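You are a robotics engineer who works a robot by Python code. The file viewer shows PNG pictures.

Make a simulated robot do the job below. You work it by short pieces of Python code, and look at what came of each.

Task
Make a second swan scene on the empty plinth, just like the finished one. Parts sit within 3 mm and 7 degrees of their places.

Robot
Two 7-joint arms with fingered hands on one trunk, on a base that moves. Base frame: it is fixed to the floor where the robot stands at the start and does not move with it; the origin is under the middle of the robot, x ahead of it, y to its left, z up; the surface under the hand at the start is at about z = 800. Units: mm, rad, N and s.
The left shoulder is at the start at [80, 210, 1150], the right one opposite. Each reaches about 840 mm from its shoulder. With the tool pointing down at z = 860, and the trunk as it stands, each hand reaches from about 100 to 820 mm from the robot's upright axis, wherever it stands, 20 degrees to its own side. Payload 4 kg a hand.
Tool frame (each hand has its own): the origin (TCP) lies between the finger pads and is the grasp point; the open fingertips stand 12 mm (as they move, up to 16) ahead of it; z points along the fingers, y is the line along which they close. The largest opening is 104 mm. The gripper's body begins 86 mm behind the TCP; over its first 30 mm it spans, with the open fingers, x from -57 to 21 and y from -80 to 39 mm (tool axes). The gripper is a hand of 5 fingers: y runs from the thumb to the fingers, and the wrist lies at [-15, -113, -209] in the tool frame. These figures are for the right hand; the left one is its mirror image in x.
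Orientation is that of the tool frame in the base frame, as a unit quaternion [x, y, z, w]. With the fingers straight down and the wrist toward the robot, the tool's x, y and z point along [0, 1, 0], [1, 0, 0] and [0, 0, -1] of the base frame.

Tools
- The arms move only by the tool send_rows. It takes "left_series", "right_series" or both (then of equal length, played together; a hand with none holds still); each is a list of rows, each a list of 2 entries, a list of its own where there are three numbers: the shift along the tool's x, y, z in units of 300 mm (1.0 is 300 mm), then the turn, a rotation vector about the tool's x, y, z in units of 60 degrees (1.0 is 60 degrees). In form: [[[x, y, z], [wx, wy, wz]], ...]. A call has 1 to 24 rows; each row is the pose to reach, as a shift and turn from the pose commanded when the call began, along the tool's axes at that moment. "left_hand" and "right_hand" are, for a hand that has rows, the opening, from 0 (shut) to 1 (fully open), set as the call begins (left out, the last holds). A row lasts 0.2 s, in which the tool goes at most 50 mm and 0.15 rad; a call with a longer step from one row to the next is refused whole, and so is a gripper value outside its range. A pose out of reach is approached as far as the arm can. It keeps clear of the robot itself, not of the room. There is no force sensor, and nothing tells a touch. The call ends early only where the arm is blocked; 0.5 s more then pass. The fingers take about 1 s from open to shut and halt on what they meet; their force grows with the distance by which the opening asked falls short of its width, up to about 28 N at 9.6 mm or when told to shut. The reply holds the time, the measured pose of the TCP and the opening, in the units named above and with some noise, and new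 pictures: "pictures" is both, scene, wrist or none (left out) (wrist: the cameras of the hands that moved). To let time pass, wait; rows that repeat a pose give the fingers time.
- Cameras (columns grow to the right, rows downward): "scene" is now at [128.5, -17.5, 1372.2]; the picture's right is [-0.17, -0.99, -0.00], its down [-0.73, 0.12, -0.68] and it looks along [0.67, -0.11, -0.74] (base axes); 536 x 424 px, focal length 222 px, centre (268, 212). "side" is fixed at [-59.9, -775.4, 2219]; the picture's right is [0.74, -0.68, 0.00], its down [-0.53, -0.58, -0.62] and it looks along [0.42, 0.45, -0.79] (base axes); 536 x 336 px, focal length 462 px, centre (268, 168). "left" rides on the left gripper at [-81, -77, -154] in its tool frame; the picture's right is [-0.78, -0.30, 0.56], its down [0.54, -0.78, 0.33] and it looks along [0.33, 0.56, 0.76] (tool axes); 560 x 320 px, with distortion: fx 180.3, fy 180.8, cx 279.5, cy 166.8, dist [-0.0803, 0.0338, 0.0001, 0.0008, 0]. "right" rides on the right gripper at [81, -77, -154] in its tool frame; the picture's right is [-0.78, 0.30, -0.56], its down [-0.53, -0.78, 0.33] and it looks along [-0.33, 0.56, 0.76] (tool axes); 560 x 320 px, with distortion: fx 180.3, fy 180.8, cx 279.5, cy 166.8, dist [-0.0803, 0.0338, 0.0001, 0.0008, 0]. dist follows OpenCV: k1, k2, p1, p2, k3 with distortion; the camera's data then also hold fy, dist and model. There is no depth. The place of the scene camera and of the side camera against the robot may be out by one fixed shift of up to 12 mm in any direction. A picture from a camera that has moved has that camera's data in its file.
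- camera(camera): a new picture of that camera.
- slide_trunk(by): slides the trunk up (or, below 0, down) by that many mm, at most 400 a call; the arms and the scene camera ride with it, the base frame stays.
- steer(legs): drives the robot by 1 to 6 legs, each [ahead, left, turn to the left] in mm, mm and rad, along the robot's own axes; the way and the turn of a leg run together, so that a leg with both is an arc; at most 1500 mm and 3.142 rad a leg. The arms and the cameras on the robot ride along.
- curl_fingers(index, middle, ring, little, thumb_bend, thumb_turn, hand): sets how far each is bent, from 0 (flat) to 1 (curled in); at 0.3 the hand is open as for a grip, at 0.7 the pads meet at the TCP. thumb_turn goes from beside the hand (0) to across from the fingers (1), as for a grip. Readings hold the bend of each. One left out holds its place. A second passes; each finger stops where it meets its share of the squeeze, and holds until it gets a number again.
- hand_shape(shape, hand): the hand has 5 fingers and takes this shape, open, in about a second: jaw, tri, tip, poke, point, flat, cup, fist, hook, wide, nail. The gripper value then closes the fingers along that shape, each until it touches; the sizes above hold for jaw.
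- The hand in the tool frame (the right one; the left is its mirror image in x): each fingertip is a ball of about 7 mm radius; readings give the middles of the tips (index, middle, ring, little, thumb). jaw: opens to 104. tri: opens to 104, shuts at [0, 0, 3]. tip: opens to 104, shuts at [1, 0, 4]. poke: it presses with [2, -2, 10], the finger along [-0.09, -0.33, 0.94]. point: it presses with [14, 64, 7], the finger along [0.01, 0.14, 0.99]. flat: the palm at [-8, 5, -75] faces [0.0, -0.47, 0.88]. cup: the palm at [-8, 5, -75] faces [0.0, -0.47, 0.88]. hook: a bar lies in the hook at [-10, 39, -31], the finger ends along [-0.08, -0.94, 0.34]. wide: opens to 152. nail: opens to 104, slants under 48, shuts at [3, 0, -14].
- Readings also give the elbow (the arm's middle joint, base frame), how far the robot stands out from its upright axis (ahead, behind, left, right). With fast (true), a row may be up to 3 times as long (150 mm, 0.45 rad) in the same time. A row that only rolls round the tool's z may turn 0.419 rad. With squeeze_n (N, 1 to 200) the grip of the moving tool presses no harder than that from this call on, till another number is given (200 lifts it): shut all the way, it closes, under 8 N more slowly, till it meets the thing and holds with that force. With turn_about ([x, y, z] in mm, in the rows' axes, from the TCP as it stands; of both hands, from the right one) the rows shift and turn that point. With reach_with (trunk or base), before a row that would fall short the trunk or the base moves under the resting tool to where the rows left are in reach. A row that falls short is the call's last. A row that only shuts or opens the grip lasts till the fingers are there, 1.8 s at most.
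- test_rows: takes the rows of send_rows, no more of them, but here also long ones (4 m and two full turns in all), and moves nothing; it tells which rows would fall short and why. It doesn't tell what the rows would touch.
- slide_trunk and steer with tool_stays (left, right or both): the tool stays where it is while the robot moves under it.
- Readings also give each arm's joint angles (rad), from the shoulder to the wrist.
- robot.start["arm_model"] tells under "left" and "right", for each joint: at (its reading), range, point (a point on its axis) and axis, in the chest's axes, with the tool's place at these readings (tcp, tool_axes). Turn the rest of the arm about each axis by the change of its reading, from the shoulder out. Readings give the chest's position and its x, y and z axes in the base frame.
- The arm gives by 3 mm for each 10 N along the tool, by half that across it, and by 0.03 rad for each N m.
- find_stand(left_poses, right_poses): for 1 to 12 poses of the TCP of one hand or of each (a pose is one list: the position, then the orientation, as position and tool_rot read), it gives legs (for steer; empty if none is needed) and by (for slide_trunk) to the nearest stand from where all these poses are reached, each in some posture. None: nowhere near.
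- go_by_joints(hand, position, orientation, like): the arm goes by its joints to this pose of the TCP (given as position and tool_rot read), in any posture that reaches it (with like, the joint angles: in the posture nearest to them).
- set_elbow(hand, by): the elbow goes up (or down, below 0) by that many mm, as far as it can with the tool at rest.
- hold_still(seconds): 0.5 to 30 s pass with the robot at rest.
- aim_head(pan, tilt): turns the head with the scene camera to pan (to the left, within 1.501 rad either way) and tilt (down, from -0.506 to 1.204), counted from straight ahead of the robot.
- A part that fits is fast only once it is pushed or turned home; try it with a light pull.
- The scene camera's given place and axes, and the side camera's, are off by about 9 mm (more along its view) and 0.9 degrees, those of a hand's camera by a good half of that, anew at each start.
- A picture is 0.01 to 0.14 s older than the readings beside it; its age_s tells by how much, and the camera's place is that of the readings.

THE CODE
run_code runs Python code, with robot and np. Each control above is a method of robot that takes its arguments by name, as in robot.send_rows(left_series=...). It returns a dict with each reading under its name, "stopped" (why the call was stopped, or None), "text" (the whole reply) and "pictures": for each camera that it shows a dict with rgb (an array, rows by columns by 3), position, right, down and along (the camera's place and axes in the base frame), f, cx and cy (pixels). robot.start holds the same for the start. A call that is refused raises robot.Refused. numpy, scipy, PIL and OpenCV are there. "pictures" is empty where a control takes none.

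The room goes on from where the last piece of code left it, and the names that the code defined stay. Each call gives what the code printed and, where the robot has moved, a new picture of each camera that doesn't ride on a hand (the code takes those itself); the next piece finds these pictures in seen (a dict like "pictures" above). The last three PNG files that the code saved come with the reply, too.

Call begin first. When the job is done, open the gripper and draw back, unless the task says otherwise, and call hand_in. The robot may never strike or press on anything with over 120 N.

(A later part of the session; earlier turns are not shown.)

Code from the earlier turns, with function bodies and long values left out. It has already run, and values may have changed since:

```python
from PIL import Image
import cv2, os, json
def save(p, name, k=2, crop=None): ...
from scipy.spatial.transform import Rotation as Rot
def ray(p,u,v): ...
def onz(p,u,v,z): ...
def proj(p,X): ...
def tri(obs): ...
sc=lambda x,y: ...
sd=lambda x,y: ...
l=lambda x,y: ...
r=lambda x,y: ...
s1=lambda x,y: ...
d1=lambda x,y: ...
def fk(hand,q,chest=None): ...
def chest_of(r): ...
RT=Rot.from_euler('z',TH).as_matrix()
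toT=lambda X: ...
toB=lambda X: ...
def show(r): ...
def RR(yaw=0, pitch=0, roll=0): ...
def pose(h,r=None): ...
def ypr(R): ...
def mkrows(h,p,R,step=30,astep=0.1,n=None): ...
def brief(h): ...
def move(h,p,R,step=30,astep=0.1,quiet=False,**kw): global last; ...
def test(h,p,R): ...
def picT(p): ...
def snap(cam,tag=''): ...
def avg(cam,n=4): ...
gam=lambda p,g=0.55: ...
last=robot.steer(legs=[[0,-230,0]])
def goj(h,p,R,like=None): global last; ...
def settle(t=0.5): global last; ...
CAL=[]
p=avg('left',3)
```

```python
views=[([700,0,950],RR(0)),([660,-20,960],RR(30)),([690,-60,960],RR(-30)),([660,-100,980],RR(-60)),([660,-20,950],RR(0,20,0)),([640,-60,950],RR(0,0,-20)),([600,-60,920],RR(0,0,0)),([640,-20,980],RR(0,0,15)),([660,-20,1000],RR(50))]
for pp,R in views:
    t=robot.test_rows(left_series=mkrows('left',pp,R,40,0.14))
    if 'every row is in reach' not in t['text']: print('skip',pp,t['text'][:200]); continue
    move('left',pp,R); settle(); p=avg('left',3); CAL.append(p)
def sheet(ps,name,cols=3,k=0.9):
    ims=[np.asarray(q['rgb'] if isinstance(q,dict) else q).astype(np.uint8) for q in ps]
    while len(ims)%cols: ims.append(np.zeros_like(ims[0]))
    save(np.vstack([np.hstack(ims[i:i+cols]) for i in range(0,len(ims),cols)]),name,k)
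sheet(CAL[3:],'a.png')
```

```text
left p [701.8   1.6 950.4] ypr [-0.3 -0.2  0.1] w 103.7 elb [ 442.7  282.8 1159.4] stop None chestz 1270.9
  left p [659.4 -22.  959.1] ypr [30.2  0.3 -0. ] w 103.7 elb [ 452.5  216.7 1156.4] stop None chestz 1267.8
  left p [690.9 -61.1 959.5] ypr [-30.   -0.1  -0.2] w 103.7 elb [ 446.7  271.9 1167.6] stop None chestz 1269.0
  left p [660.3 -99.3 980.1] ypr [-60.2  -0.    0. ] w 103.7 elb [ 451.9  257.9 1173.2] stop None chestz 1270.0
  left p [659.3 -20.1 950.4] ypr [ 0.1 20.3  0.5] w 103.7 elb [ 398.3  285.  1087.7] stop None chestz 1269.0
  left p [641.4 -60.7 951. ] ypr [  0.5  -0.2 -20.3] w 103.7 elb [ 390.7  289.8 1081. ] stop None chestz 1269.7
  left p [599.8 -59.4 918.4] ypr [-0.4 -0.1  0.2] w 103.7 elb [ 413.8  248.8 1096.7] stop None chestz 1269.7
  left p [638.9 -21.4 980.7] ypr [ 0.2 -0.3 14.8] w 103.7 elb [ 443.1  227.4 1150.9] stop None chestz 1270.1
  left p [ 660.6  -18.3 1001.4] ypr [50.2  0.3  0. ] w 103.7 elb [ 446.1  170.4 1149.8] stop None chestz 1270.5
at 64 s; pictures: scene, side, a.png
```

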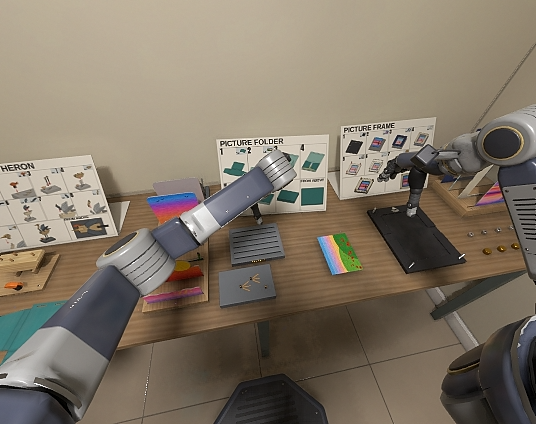

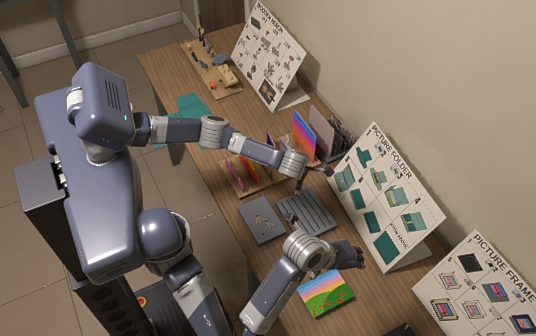

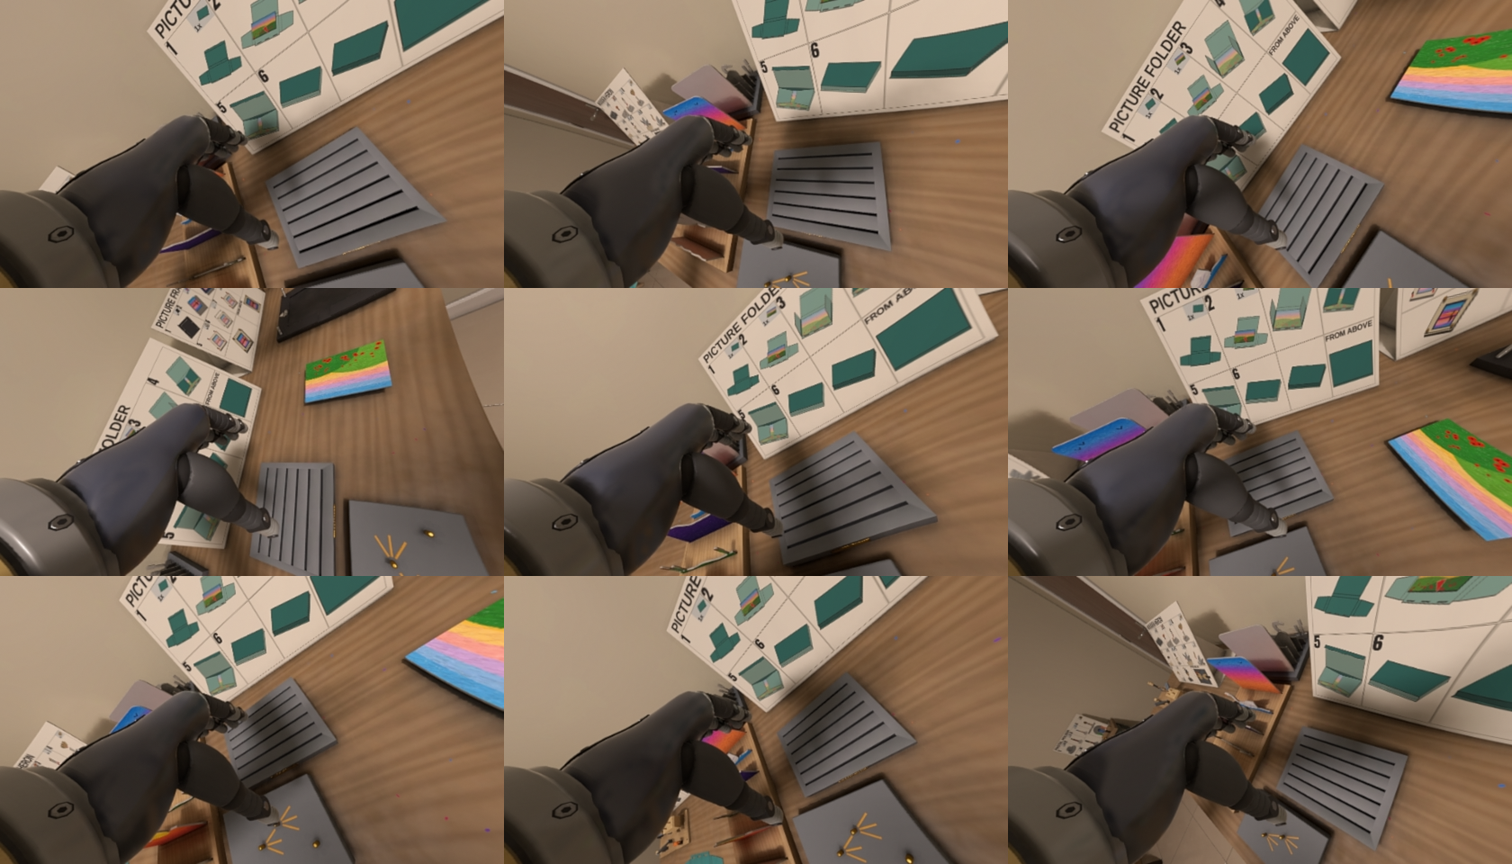

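```python
from scipy.optimize import least_squares
from scipy import ndimage as ndi
HE={'left':np.zeros(6),'right':np.zeros(6),'scene':np.zeros(6),'side':np.zeros(6)}
def corr(p,he=None,extra=None):
    he=HE[p['cam']] if he is None else he
    q=dict(p); C=np.stack([p['right'],p['down'],p['along']],1)
    U,_,Vt=np.linalg.svd(C); C=U@Vt
    pos=p['position']+C@he[:3]; C=C@Rot.from_rotvec(np.radians(he[3:])).as_matrix()
    if extra is not None:
        pos=pos+extra[:3]; C=Rot.from_rotvec(np.radians(extra[3:])).as_matrix()@C
    q['position']=pos;q['right'],q['down'],q['along']=C.T
    return q
def warp(p,o,eu,ev,nu,nv):
    uu,vv=np.meshgrid(np.arange(nu),np.arange(nv))
    X=np.array(o,float)+uu.reshape(-1,1)*np.array(eu,float)+vv.reshape(-1,1)*np.array(ev,float)
    px=proj(p,X).astype(np.float32).reshape(nv,nu,2)
    d=(X-p['position']); c=(d@p['along'])/np.linalg.norm(d,axis=1)
    px[(c<0.4).reshape(nv,nu)]=-100
    return np.clip(cv2.remap(np.asarray(p['rgb'],np.float32),px[...,0],px[...,1],cv2.INTER_CUBIC),0,255)
def top(p,z,x0,x1,y0,y1,s=0.5):
    return warp(p,[x1,y1,z],[0,-s,0],[-s,0,0],int((y1-y0)/s),int((x1-x0)/s))
sheet([top(corr(p),838,570,770,-160,60) for p in CAL],'a.png',4,0.9)
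```

```text
at 64 s; pictures: a.png
```

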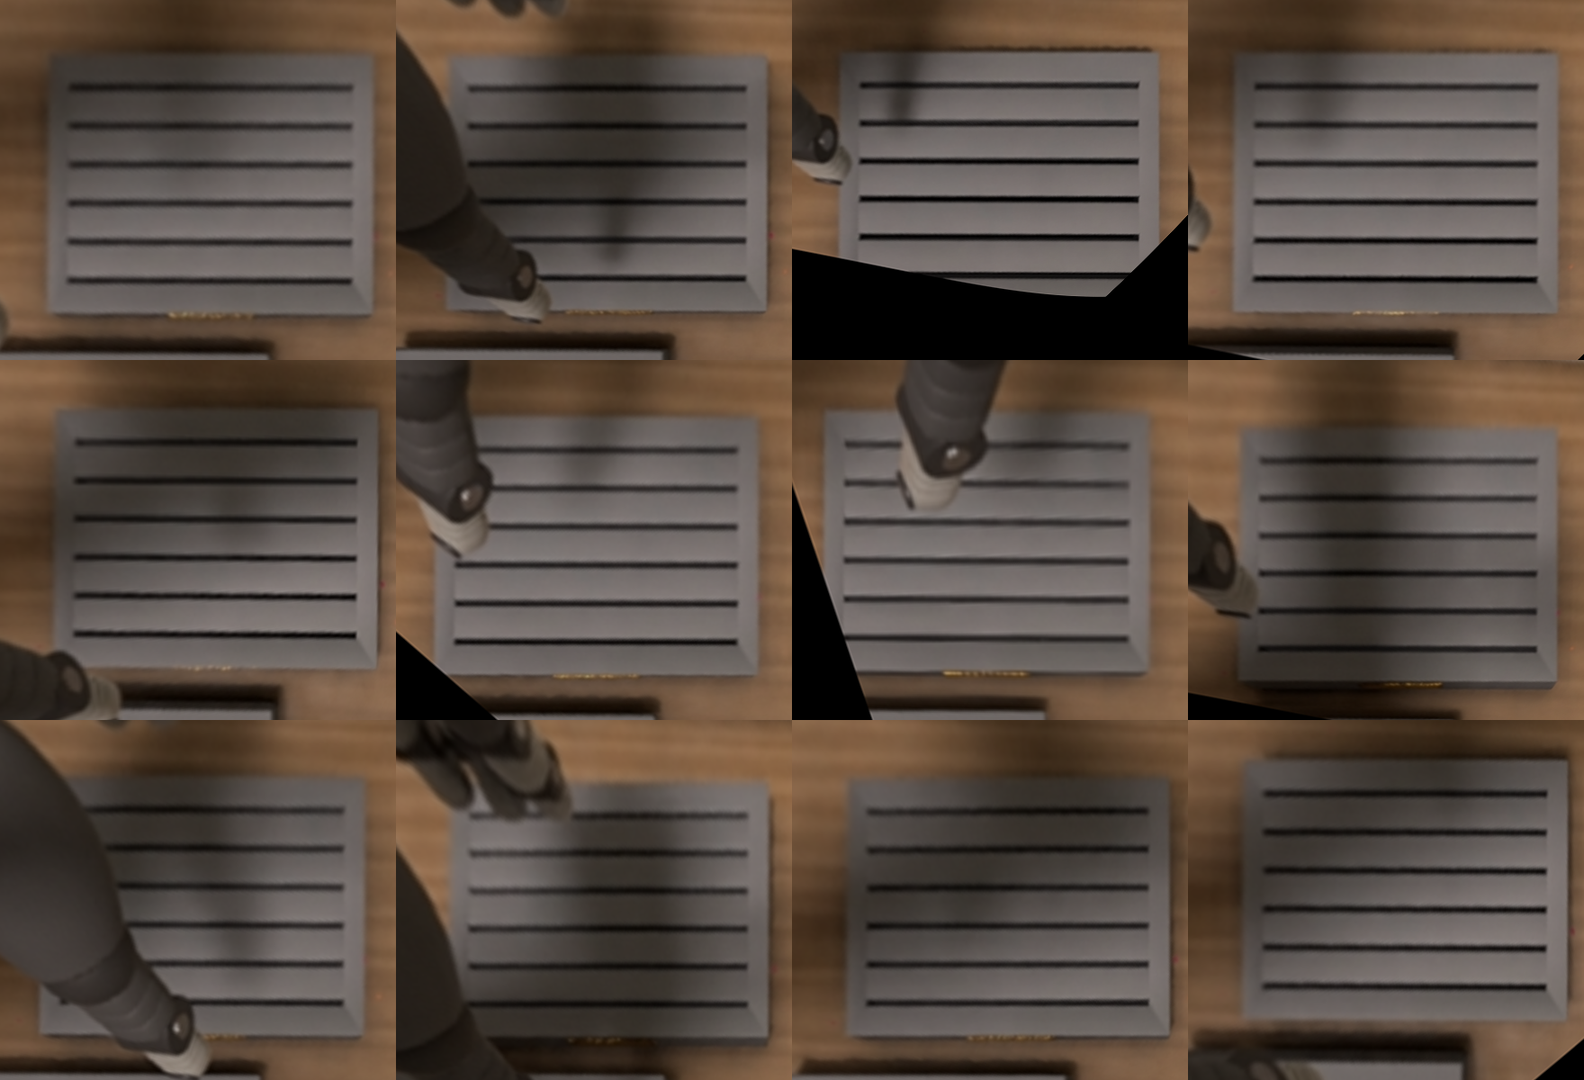

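```python
polyL=np.array([[0,520],[150,520],[400,375],[520,310],[600,320],[700,375],[690,410],[600,460],[660,550],[700,590],[755,615],[785,680],[760,700],[690,685],[590,640],[500,610],[420,760],[380,800],[0,800]])/2.5
MASK={}
m=np.zeros((320,560),np.uint8); cv2.fillPoly(m,[polyL.astype(np.int32)],1); MASK['left']=cv2.dilate(m,np.ones((5,5),np.uint8))>0
MASK['right']=MASK['left'][:,::-1]
def okpix(p,px,mask=None):
    mask=MASK.get(p['cam']) if mask is None else mask
    px=np.atleast_2d(px); H,W=p['rgb'].shape[:2]
    ok=(px[:,0]>3)&(px[:,0]<W-4)&(px[:,1]>3)&(px[:,1]<H-4)
    if mask is not None:
        ok&=~mask[np.clip(px[:,1].astype(int),0,H-1),np.clip(px[:,0].astype(int),0,W-1)]
    return ok
def samp(p,X,ch=None):
    px=proj(p,X); g=np.asarray(p['rgb'],float); g=g.mean(2) if ch is None else g@np.array(ch,float)
    return ndi.map_coordinates(g,[px[:,1],px[:,0]],order=3,mode='nearest')
# plinth params: xc,yc,z,yaw(deg),pitch,len
PL=np.array([668,-57,838,0,21.3,157.])
def plpt(PLp,u,v,w=0):
    a=np.radians(PLp[3]); u=np.asarray(u,float); v=np.asarray(v,float)
    u,v=np.broadcast_arrays(u,v)
    return np.stack([PLp[0]+u*np.cos(a)-v*np.sin(a),PLp[1]+u*np.sin(a)+v*np.cos(a),PLp[2]+w+0*u],-1)
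def slot_obs(p0,PLp,search=9,slots=range(6),mask=None):
    p=corr(p0); obs=[]
    us=np.arange(-search-4,search+4.01,0.25); vs=np.arange(-66,67,6.)
    prof=np.zeros(len(us))
    for k in slots:
        for v in vs:
            X=plpt(PLp,(k-2.5)*PLp[4]+us,v)
            if okpix(p,proj(p,X),mask).all():
                s=samp(p,X); prof+=s/s.mean()
    i=np.argmin(ndi.gaussian_filter1d(prof,3)[16:-16])+16; du=us[i]
    uu=np.arange(-6,6.01,0.25)
    for k in slots:
        cs=[]
        for v in vs:
            Xs=[plpt(PLp,(k-2.5)*PLp[4]+du+uu,v+dv) for dv in (-2,0,2)]
            if not okpix(p,proj(p,np.vstack(Xs)),mask).all(): continue
            s=np.mean([samp(p,X) for X in Xs],0)
            bg=np.linspace(s[:4].mean(),s[-4:].mean(),len(s)); d=1-s/bg
            if d.max()<0.2: continue
            w=np.clip(d-0.3*d.max(),0,None); c=(w*uu).sum()/w.sum()
            cs.append((v,c))
            obs.append(('u',k,proj(p,plpt(PLp,(k-2.5)*PLp[4]+du+c,v))[0]))
        if len(cs)<5: continue
        cf=np.polyfit(*np.array(cs).T,1)
        for sg in (-1,1):
            vv=sg*(PLp[5]/2+np.arange(-search-5,search+5.01,0.25))
            X=plpt(PLp,(k-2.5)*PLp[4]+du+np.polyval(cf,vv),vv)
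            Xa=X+[6,0,0];Xb=X-[6,0,0]
            if not okpix(p,proj(p,np.vstack([X,Xa,Xb])),mask).all(): continue
            d=1-samp(p,X)/(0.5*(samp(p,Xa)+samp(p,Xb)))
            lv=np.median(d[:12]); j=np.argmax(d<lv/2)
            if j<4 or lv<0.2: continue
            f=(d[j-1]-lv/2)/(d[j-1]-d[j]); Xe=X[j-1]+(X[j]-X[j-1])*f
            obs.append(('v',sg,proj(p,Xe)[0]))
    return obs
def und(p,px):
    K=np.array([[p['f'],0,p['cx']],[0,p.get('fy',p['f']),p['cy']],[0,0,1]])
    return cv2.undistortPointsIter(np.array(px,float).reshape(-1,1,2),K,np.array(p.get('dist',np.zeros(5)),float),None,None,(3,100,1e-10))[:,0]
def prep(p,obs):
    return dict(xy=und(p,[o[2] for o in obs]),isu=np.array([o[0]=='u' for o in obs]),k=np.array([o[1] for o in obs]))
def plres(q,o,PLp):
    D=o['xy'][:,:1]*q['right']+o['xy'][:,1:]*q['down']+q['along']
    X=q['position']+D*((PLp[2]-q['position'][2])/D[:,2:])
    a=np.radians(PLp[3]);dx=X[:,0]-PLp[0];dy=X[:,1]-PLp[1]
    u=dx*np.cos(a)+dy*np.sin(a);v=-dx*np.sin(a)+dy*np.cos(a)
    return np.where(o['isu'],u-(o['k']-2.5)*PLp[4],v-o['k']*PLp[5]/2)
def calib(CAL,OBS,cam,PL0,sp=0.4,sa=0.1,fixPL=False):
    n=len(CAL)
    def f(x):
        res=[]
        for i,(p,o) in enumerate(zip(CAL,OBS)):
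            e=x[12+6*i:18+6*i]
            res.append(plres(corr(p,x[:6],e),o,x[6:12])/0.35); res.append(e/np.array([sp]*3+[sa]*3))
        res.append(x[:6]/np.array([5,5,5,1,1,1]))
        if fixPL: res.append((x[6:12]-PL0)/np.array([50,50,50,5,.02,.1]))
        return np.concatenate(res)
    s=least_squares(f,np.r_[HE[cam],PL0,np.zeros(6*n)],loss='soft_l1',f_scale=2)
    sd=np.sqrt(np.diag(np.linalg.inv(s.jac.T@s.jac)))
    return s.x,sd
np.set_printoptions(precision=2)
for it in range(2):
    OBS=[prep(p,slot_obs(p,PL,9 if it==0 else 3)) for p in CAL]
    x,sd_=calib(CAL,OBS,'left',PL)
    HE['left']=x[:6].copy(); PL=x[6:12].copy()
    print('HE',x[:6],sd_[:6]); print('PL',PL,sd_[6:12])
for i,(p,o) in enumerate(zip(CAL,OBS)):
    r0=plres(corr(p),o,PL); r1=plres(corr(p,None,x[12+6*i:18+6*i]),o,PL)
    print(i,len(r0),'u %.2f v %.2f'%(r0[o['isu']].mean(),r0[~o['isu']].mean()),'rms %.2f'%r1.std(),x[12+6*i:18+6*i])
```

```text
HE [ 2.13  0.15  8.73  0.17 -0.63 -0.34] [0.81 0.75 1.07 0.13 0.1  0.16]
PL [676.92 -51.06 822.45   0.17  22.07 162.  ] [0.49 0.49 1.32 0.21 0.07 0.55]
HE [ 2.04  0.1   8.7   0.18 -0.61 -0.33] [0.81 0.74 1.08 0.13 0.1  0.16]
PL [676.96 -51.08 822.49   0.15  22.07 162.01] [0.49 0.49 1.32 0.21 0.07 0.55]
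0 150 u 1.00 v -0.66 rms 0.10 [ 0.    0.22 -0.34  0.06  0.12  0.08]
1 129 u 0.97 v 0.36 rms 0.15 [-0.95 -0.3   0.21 -0.01  0.02  0.01]
2 131 u -0.48 v -0.37 rms 0.09 [ 0.24  0.27  1.46  0.05 -0.03 -0.07]
3 150 u -0.33 v -0.30 rms 0.09 [ 0.39  0.19 -0.35  0.02 -0.    0.03]
4 149 u -0.40 v 0.06 rms 0.11 [ 0.37 -0.05 -0.22 -0.01 -0.04  0.1 ]
5 134 u -0.52 v 0.54 rms 0.06 [ 0.15 -0.21  0.19 -0.03 -0.04 -0.11]
6 117 u 1.31 v -0.37 rms 0.10 [-0.09  0.11 -0.7   0.06  0.16 -0.03]
7 147 u -0.13 v -0.17 rms 0.12 [-0.25  0.17  0.24 -0.02 -0.05  0.02]
8 102 u -0.95 v 1.02 rms 0.10 [ 0.47 -0.22 -0.19 -0.17 -0.1   0.08]
9 123 u -0.33 v 0.33 rms 0.18 [-0.83 -0.25  0.78 -0.01 -0.11 -0.05]
10 150 u 0.15 v -0.61 rms 0.14 [ 0.38  0.26 -1.    0.13  0.05 -0.06]
11 150 u 0.93 v 0.38 rms 0.09 [-0.32 -0.2   0.32 -0.04  0.1   0.04]
at 64 s; pictures: none, as the robot has not moved
```

```python
RK=[]
for pp,R in [([640,80,1040],RR(30)),([520,200,1030],RR(10,20)),([580,280,1000],RR(0)),([660,280,1000],RR(0)),([720,290,1030],RR(0)),([800,290,1040],RR(0))]:
    t=robot.test_rows(left_series=mkrows('left',pp,R,40,0.14))
    if 'every row is in reach' not in t['text']: print('skip',pp,t['text'][:300]); continue
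    move('left',pp,R); settle(); p=avg('left',3); RK.append(p)
sheet(RK,'a.png',2,1.4)
sheet([top(corr(p),820,460,860,90,330,0.6) for p in RK],'b.png',3,1)
```

```text
left p [ 639.95   81.56 1039.1 ] ypr [29.81  0.05 -0.25] w 103.7 elb [ 427.37  299.55 1137.6 ] stop None chestz 1270.1
  left p [ 522.5   199.42 1030.  ] ypr [ 9.8  19.72  0.19] w 103.7 elb [ 240.58  459.08 1113.2 ] stop None chestz 1270.4
  left p [580.32 278.89 998.3 ] ypr [-0.16 -0.12 -0.34] w 103.7 elb [ 238.84  485.4  1184.  ] stop None chestz 1268.8
  left p [ 659.72  280.08 1002.  ] ypr [0.32 0.14 0.18] w 103.7 elb [ 298.67  469.77 1190.3 ] stop None chestz 1270.3
  left p [ 719.65  288.87 1027.9 ] ypr [-0.25 -0.09  0.07] w 103.7 elb [ 341.29  450.76 1209.6 ] stop None chestz 1268.5
  left p [ 800.96  290.66 1040.1 ] ypr [-0.16 -0.    0.  ] w 103.7 elb [ 398.56  402.31 1228.3 ] stop None chestz 1269.1
at 76 s; pictures: scene, side, a.png, b.png
```

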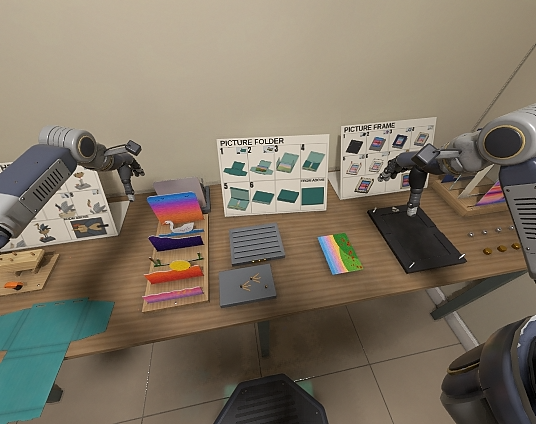

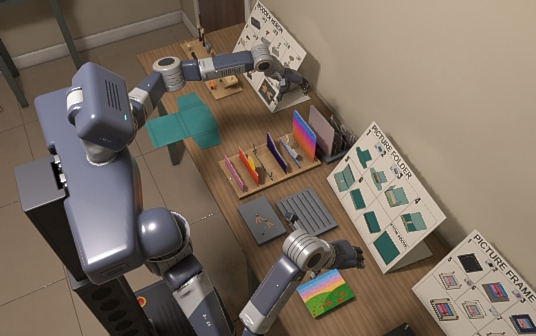

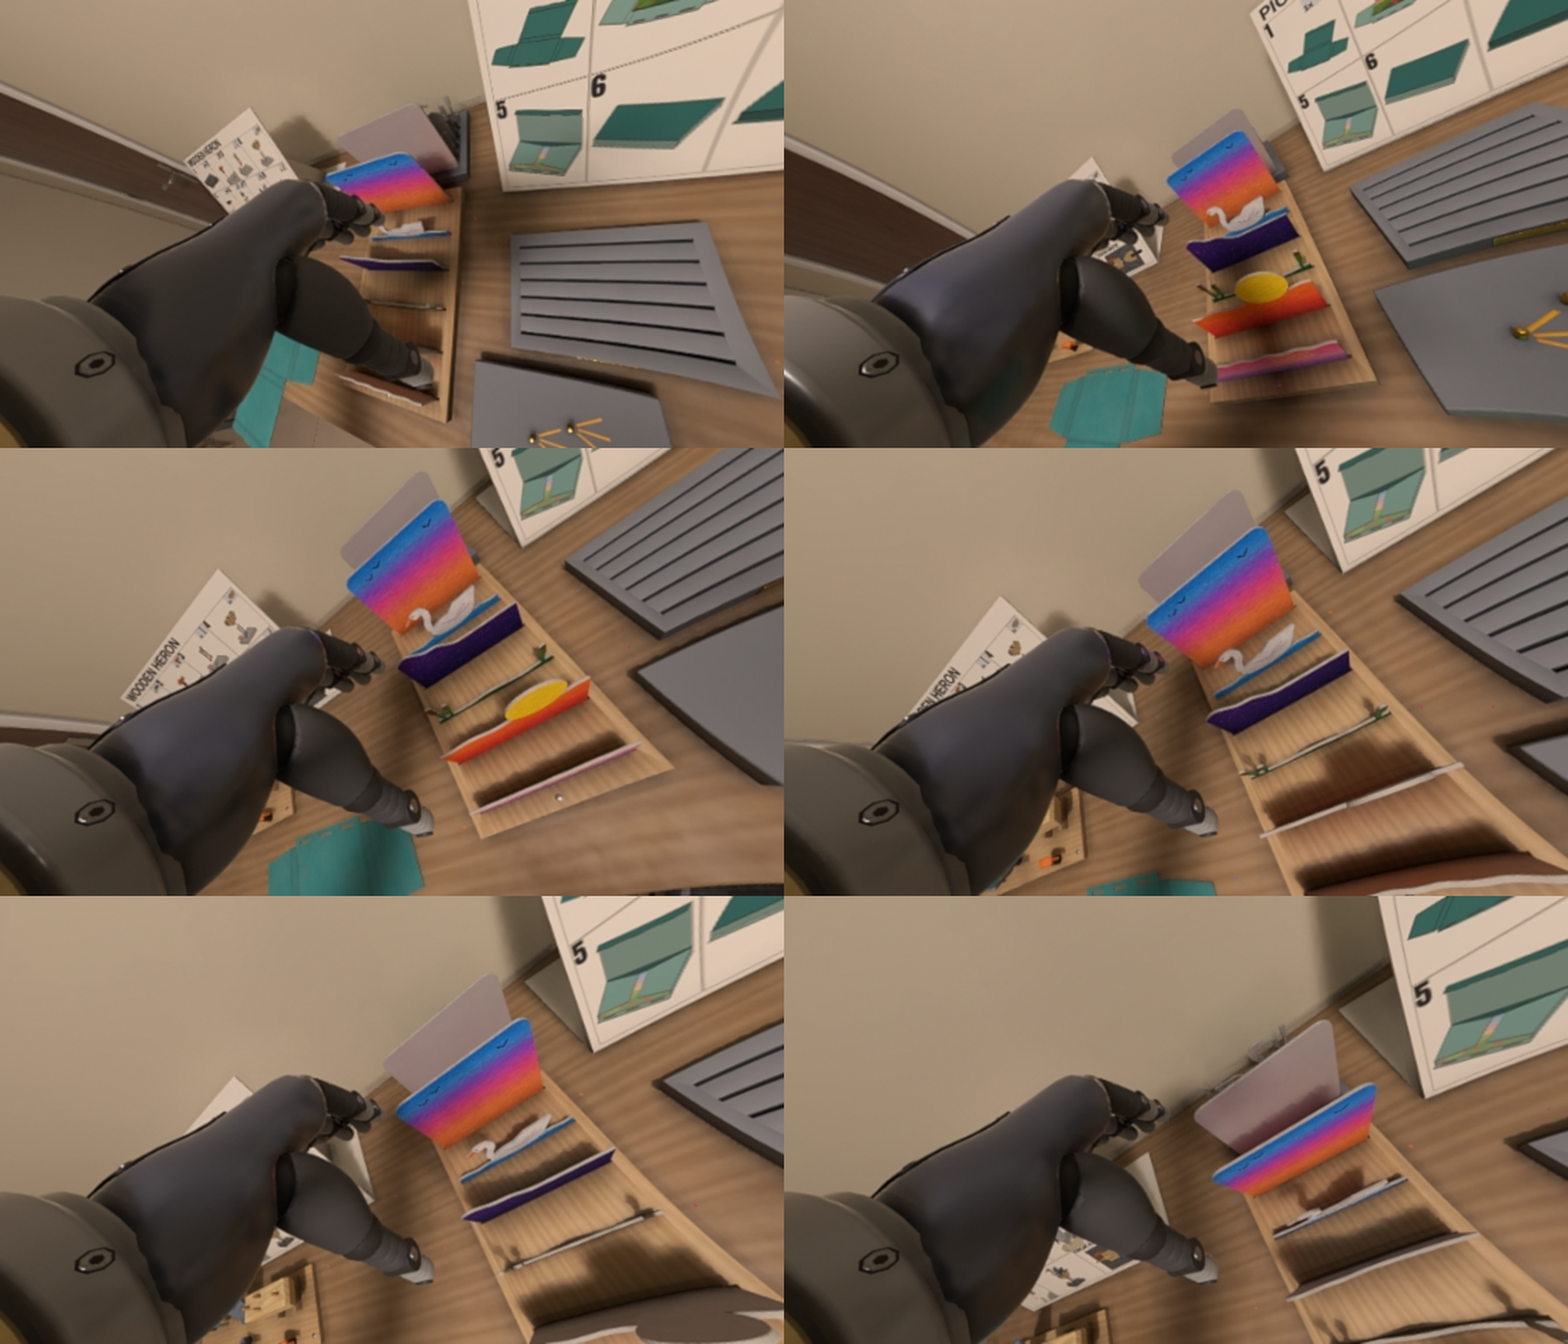

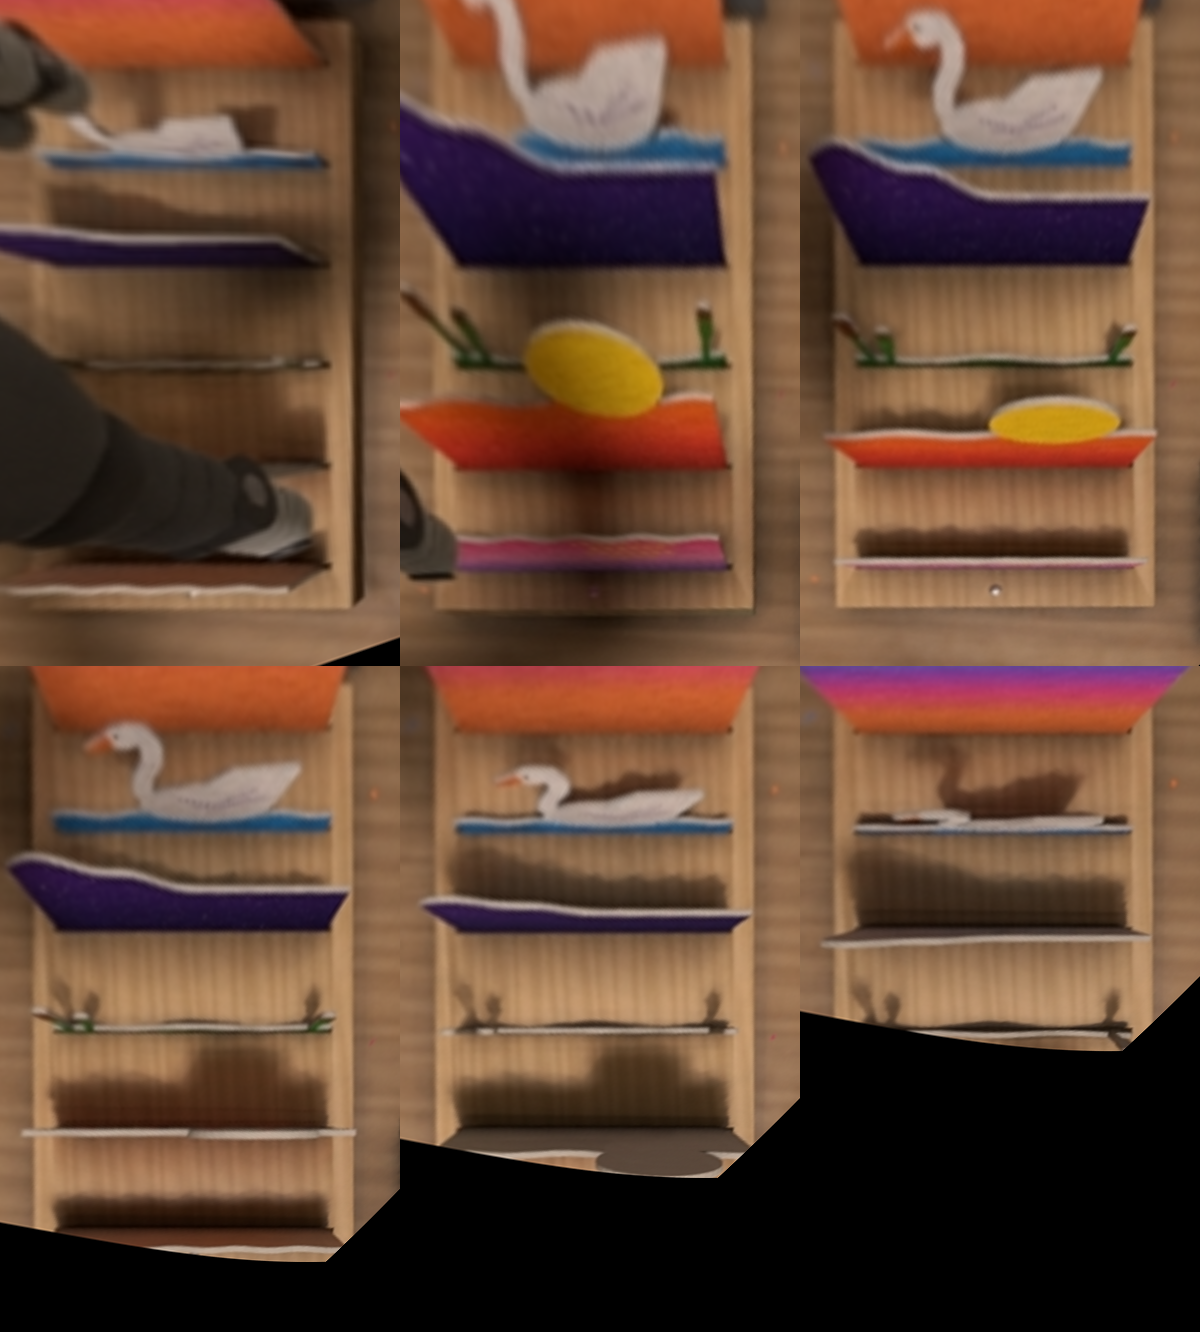

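```python
from PIL import ImageDraw
def front(p,x,y0,y1,z0,z1,s=0.4,grid=10):
    a=warp(p,[x,y1,z1],[0,-s,0],[0,0,-s],int((y1-y0)/s),int((z1-z0)/s)).astype(np.uint8)
    return gridim(a,y1,z1,s,grid) if grid else a
def gridim(a,u1,v1,s,g=10,su=-1):
    im=Image.fromarray(a.astype(np.uint8)); d=ImageDraw.Draw(im,'RGBA'); H,W=a.shape[:2]
    lo,hi=sorted([u1,u1+su*W*s])
    for u in np.arange(np.ceil(lo/g)*g,hi,g):
        c=(u-u1)*su/s; d.line([(c,0),(c,H)],fill=(255,255,255,40))
        if u%(2*g)==0: d.text((c+1,1),'%d'%u,fill=(255,255,0,255))
    for v in np.arange(np.ceil((v1-H*s)/g)*g,v1,g):
        c=(v1-v)/s; d.line([(0,c),(W,c)],fill=(255,255,255,40)); d.text((1,c-10),'%d'%v,fill=(255,255,0,255))
    return np.array(im)
RX=dict(pink=520.5,sun=581,reeds=641,purple=701,swan=761,sky=821)
ims=[]
for nm,idx in [('pink',[1,1]),('sun',[1,2]),('reeds',[1,2]),('purple',[1,2]),('swan',[2,3])]:
    for i in idx: ims.append(front(corr(RK[i]),RX[nm],115,315,810,920,0.36))
sheet(ims[:6],'a.png',2,1.2)
sheet(ims[6:],'b.png',2,1.2)
sheet([front(corr(RK[i]),RX['sky'],115,315,810,1000,0.36) for i in (2,3)],'c.png',2,1.2)
```

```text
at 76 s; pictures: a.png, b.png, c.png
```

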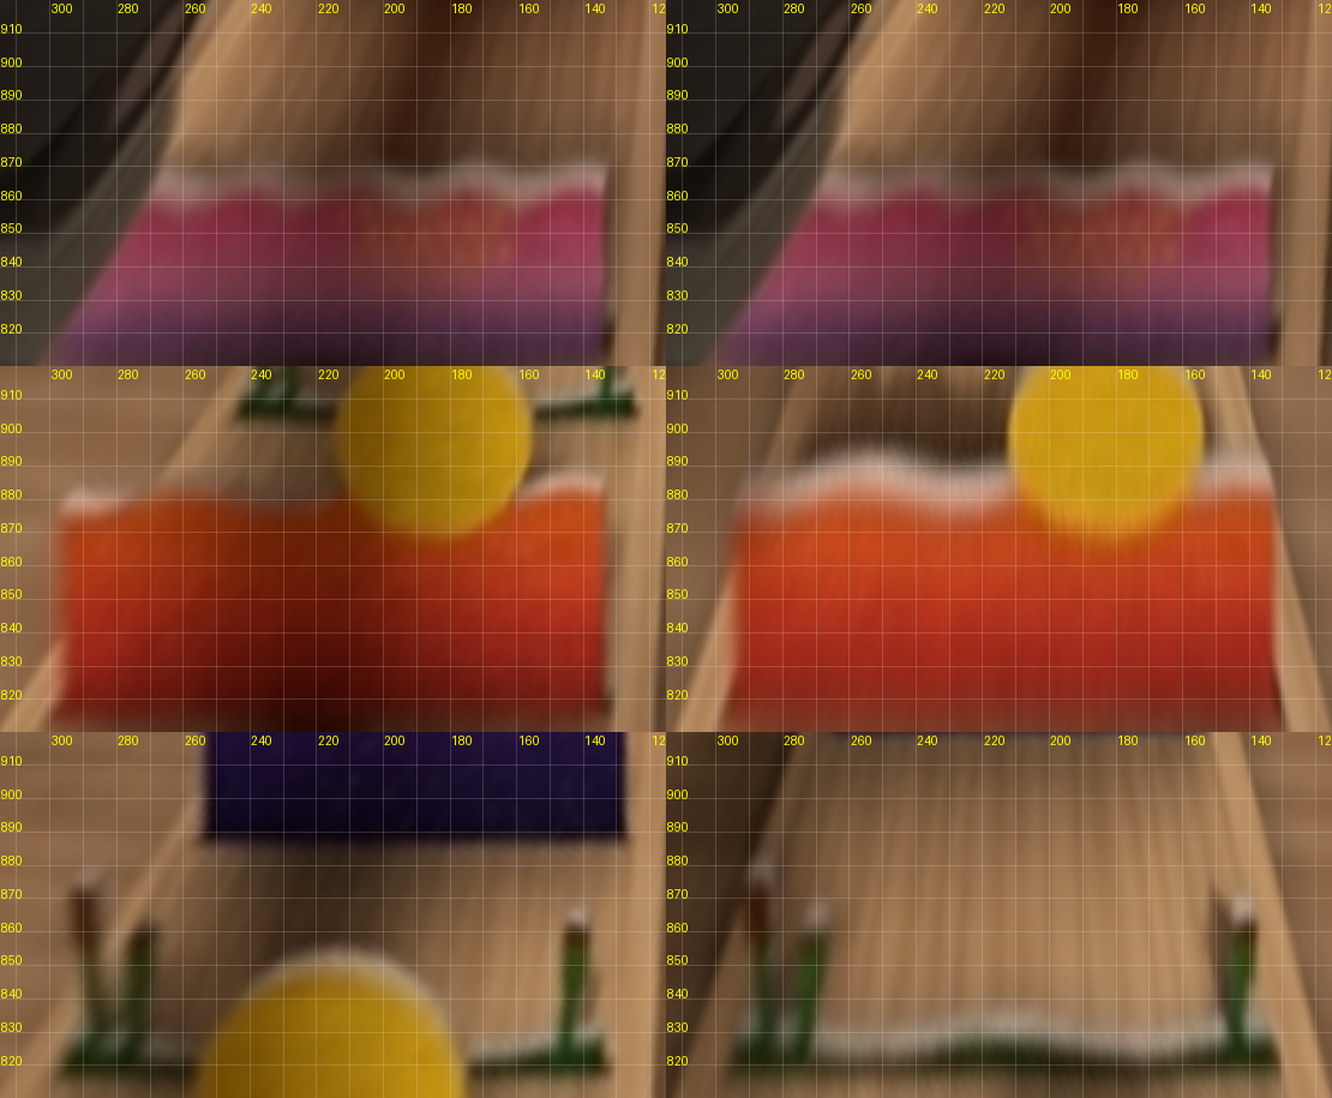

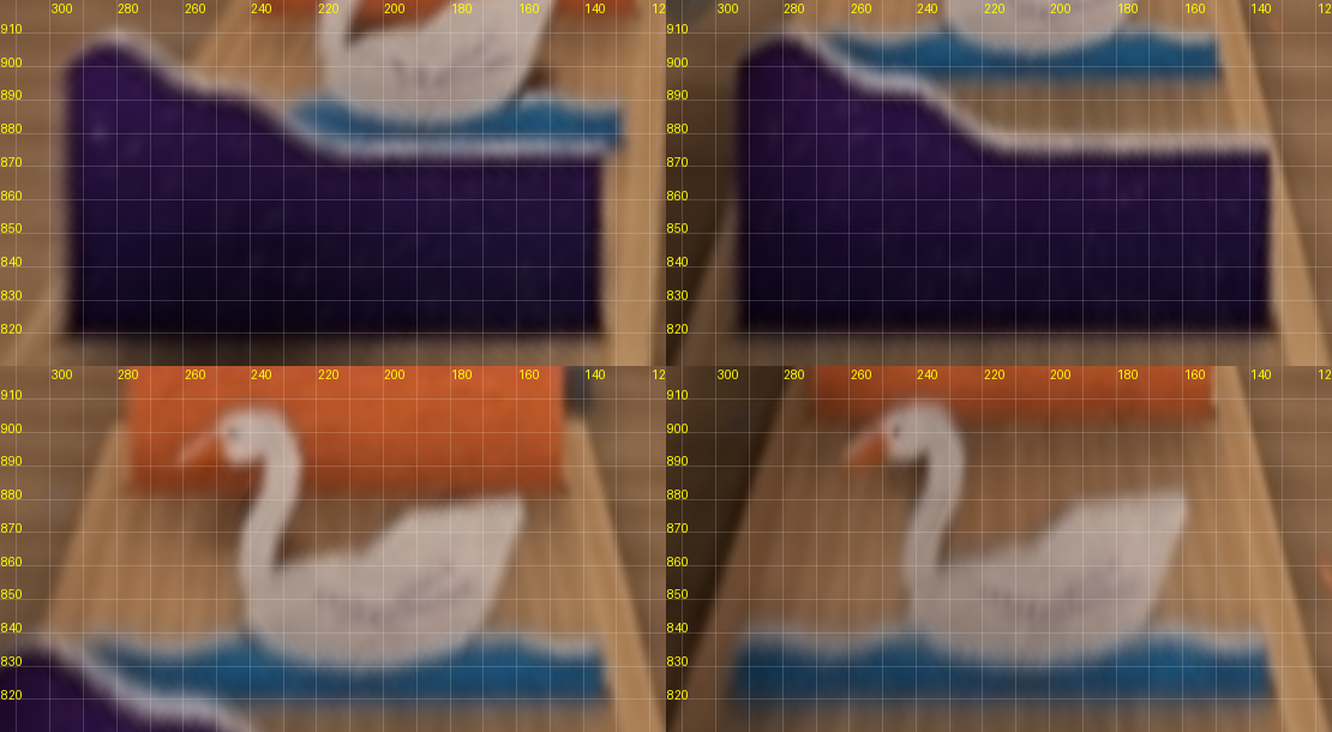

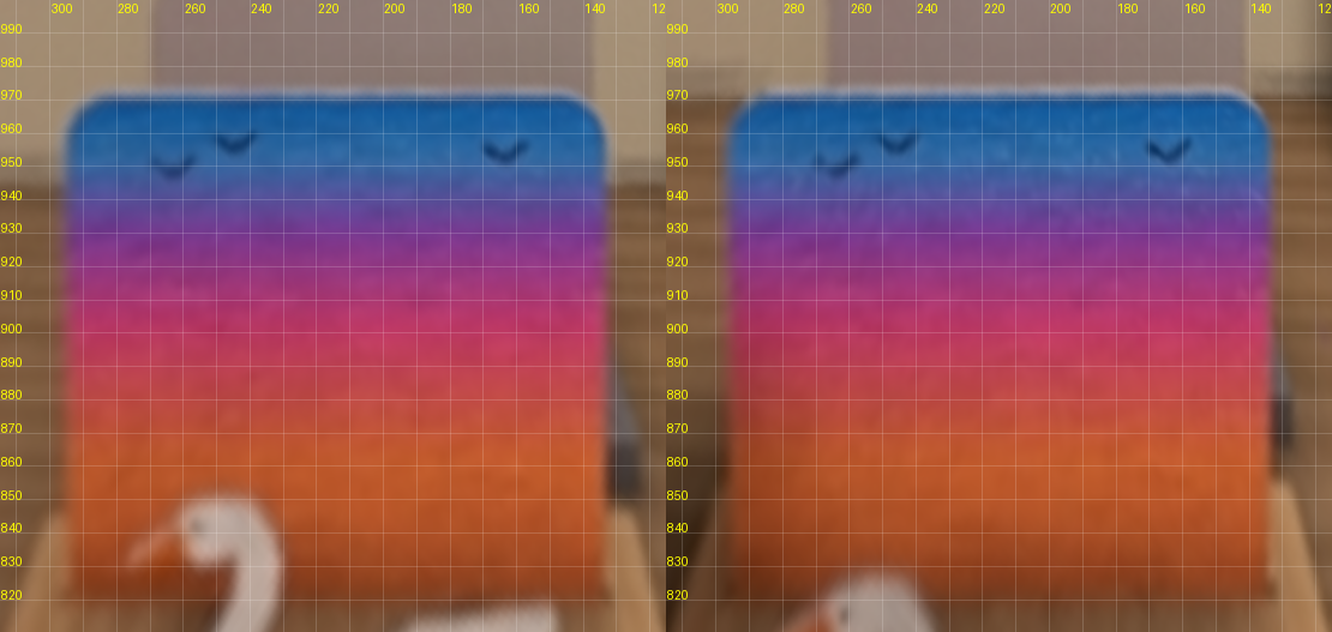

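```python
move('left',[640,330,1080],RR(0))
CALR=[]
views=[([640,-150,1020],RR(0)),([690,-100,940],RR(0)),([660,-80,960],RR(-30)),([680,-40,950],RR(30)),([690,-60,960],RR(60)),([720,-150,900],RR(80)),([660,-100,950],RR(0,20,0)),([640,-50,960],RR(0,0,20)),([620,-60,920],RR(0))]
for pp,R in views:
    t=robot.test_rows(right_series=mkrows('right',pp,R,40,0.14))
    if 'every row is in reach' not in t['text']: print('skip',pp,t['text'][:200]); continue
    move('right',pp,R); settle(); p=avg('right',3); CALR.append(p)
sheet(CALR,'a.png')
```

```text
left p [ 639.06  330.07 1080.5 ] ypr [-0.09  0.07  0.09] w 103.7 elb [ 265.56  488.37 1227.3 ] stop None chestz 1269.1
  right p [ 641.35 -149.96 1019.9 ] ypr [-0.    0.23  0.11] w 103.5 elb [ 355.52 -390.05 1116.9 ] stop None chestz 1270.7
  right p [ 689.9  -101.35  940.7 ] ypr [-0. -0.  0.] w 103.5 elb [ 381.69 -344.   1100.4 ] stop None chestz 1270.6
  right p [660.02 -80.45 958.  ] ypr [-30.12   0.06  -0.15] w 103.5 elb [ 401.72 -287.57 1097.2 ] stop None chestz 1270.8
  right p [680.06 -39.42 951.3 ] ypr [30.23  0.23  0.46] w 103.5 elb [ 392.99 -337.83 1115.5 ] stop None chestz 1270.8
  right p [690.96 -60.86 960.9 ] ypr [59.78 -0.06 -0.15] w 103.5 elb [ 404.16 -345.34 1136.1 ] stop None chestz 1271.1
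  right p [ 719.53 -148.89  900.7 ] ypr [80.21  0.02 -0.11] w 103.5 elb [ 416.56 -318.11 1140.4 ] stop None chestz 1271.1
  right p [660.29 -99.61 950.4 ] ypr [-0.37 19.86  0.16] w 103.5 elb [ 267.83 -300.16 1001.1 ] stop None chestz 1269.7
  right p [641.01 -49.36 959.8 ] ypr [-0.09 -0.12 19.86] w 103.5 elb [ 312.39 -306.05 1020.9 ] stop None chestz 1269.5
  right p [620.12 -59.59 919.5 ] ypr [ 0.07 -0.    0.  ] w 103.5 elb [ 323.87 -294.25 1025.6 ] stop None chestz 1269.5
at 100 s; pictures: scene, side, a.png
```

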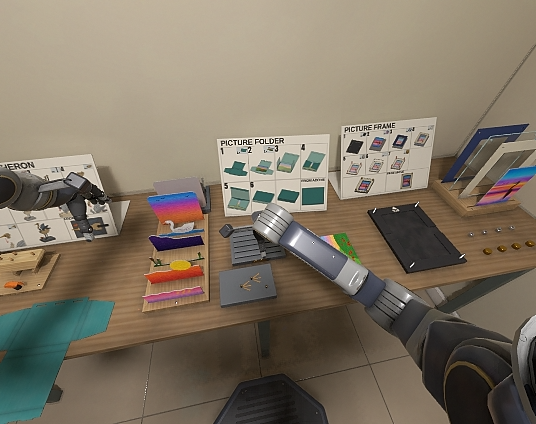

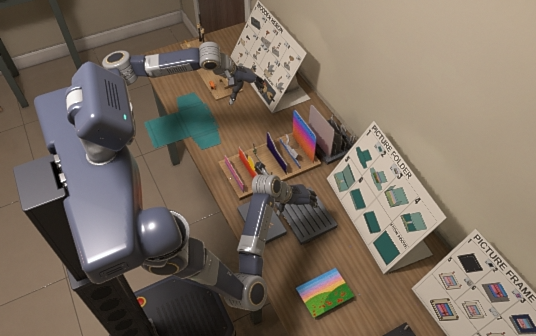

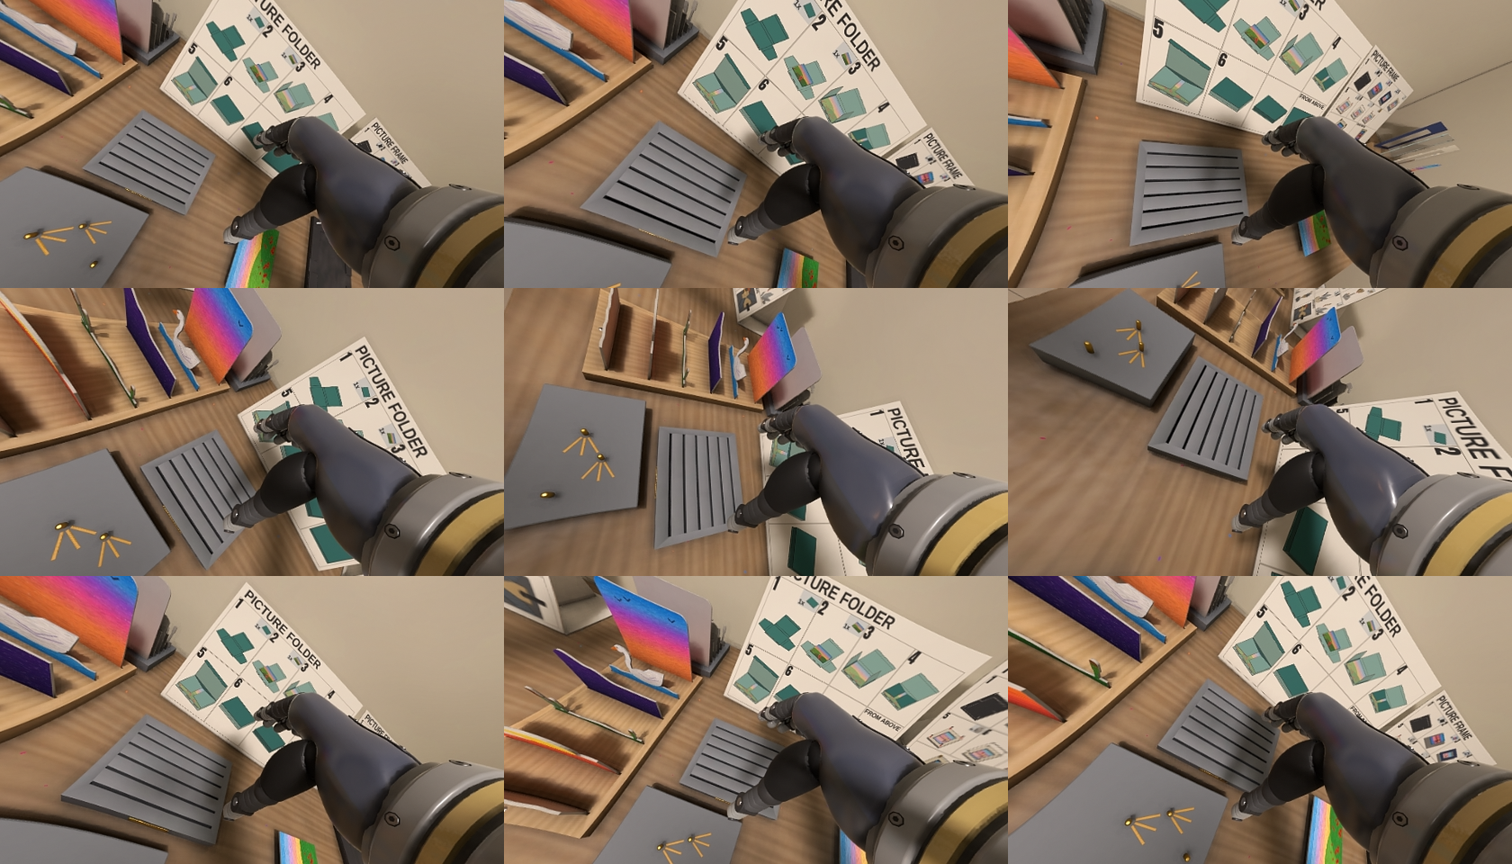

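```python
PLR=PL.copy()
for it in range(3):
    OBSR=[prep(p,slot_obs(p,PLR,9 if it==0 else 3)) for p in CALR]
    x,sd_=calib(CALR,OBSR,'right',PLR)
    HE['right']=x[:6].copy(); PLR=x[6:12].copy()
print('HE',x[:6],sd_[:6]); print('PL',PLR,sd_[6:12])
for i,(p,o) in enumerate(zip(CALR,OBSR)):
    r0=plres(corr(p),o,PLR); r1=plres(corr(p,None,x[12+6*i:18+6*i]),o,PLR)
    print(i,len(r0),'u %.2f v %.2f'%(r0[o['isu']].mean(),r0[~o['isu']].mean()),'rms %.2f'%r1.std(),x[12+6*i:18+6*i])
# slot width
for p,PP in [(CAL[2],PL),(CAL[3],PL),(CALR[1],PLR),(CALR[2],PLR)]:
    q=corr(p); uu=np.arange(-8,8.01,0.1); out=[]
    for k in range(6):
        Xs=[plpt(PP,(k-2.5)*22+uu,v) for v in np.arange(-40,41,2.)]
        s=np.mean([samp(q,X) for X in Xs],0); bg=np.linspace(s[:15].mean(),s[-15:].mean(),len(s)); d=1-s/bg
        out.append('%.2f/%.2f/%.2f'%(d.sum()*0.1,d.max(),(d>d.max()/2).sum()*0.1))
    print(q['position'],out)
save(top(corr(CALR[1]),PLR[2],595,760,-150,50,0.15),'a.png',1)
sheet([front(corr(CALR[8]),641,115,215,800,880,0.15),front(corr(CALR[8]),701,115,215,800,880,0.15)],'b.png',2,1)
```

```text
HE [ 0.03  1.36  4.21 -0.12  0.38  0.16] [0.85 0.79 1.21 0.13 0.11 0.17]
PL [675.93 -51.63 820.87   0.05  21.92 161.15] [0.4  0.38 1.55 0.21 0.09 0.62]
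0 150 u 0.39 v -0.11 rms 0.07 [-0.19 -0.01  0.21  0.02  0.04 -0.01]
1 150 u -0.36 v -0.82 rms 0.07 [ 0.05  0.4   0.58  0.08 -0.03  0.07]
2 149 u 0.24 v -0.26 rms 0.13 [ 0.22 -0.01 -0.55  0.04  0.04 -0.12]
3 131 u -0.24 v 0.12 rms 0.07 [ 0.41 -0.13 -0.94 -0.02 -0.02  0.1 ]
4 146 u -0.16 v -0.18 rms 0.11 [-0.06  0.1   0.01  0.01 -0.04  0.  ]
5 150 u 0.29 v 0.11 rms 0.10 [-0.06  0.    0.25 -0.05  0.03  0.04]
6 150 u -0.93 v 0.01 rms 0.06 [ 0.27  0.04 -0.01 -0.02 -0.11  0.03]
7 116 u 0.45 v 0.50 rms 0.08 [-0.18 -0.17 -0.06 -0.04  0.04 -0.03]
8 142 u 0.38 v 0.63 rms 0.09 [-0.46 -0.19  0.21 -0.04 -0.01 -0.09]
[ 666.82  -70.7  1036.1 ] ['3.33/0.93/3.70', '3.33/0.98/3.50', '3.33/1.01/3.40', '2.96/0.96/3.20', '2.53/0.77/3.50', '2.37/0.70/3.60']
[ 628.07  -79.42 1096.4 ] ['3.14/0.99/3.20', '2.98/0.95/3.10', '2.72/0.84/3.20', '2.47/0.71/3.60', '2.32/0.66/3.60', '2.35/0.65/3.60']
[ 613.14  -23.08 1090.26] ['3.34/1.01/3.40', '3.01/0.96/3.30', '2.73/0.82/3.50', '2.49/0.74/3.60', '2.35/0.73/3.40', '2.25/0.71/3.50']
[ 633.31   26.11 1109.97] ['3.29/0.99/3.40', '3.12/0.97/3.30', '2.92/0.92/3.30', '2.72/0.81/3.50', '2.39/0.75/3.30', '2.67/0.76/3.70']
at 100 s; pictures: a.png, b.png
```

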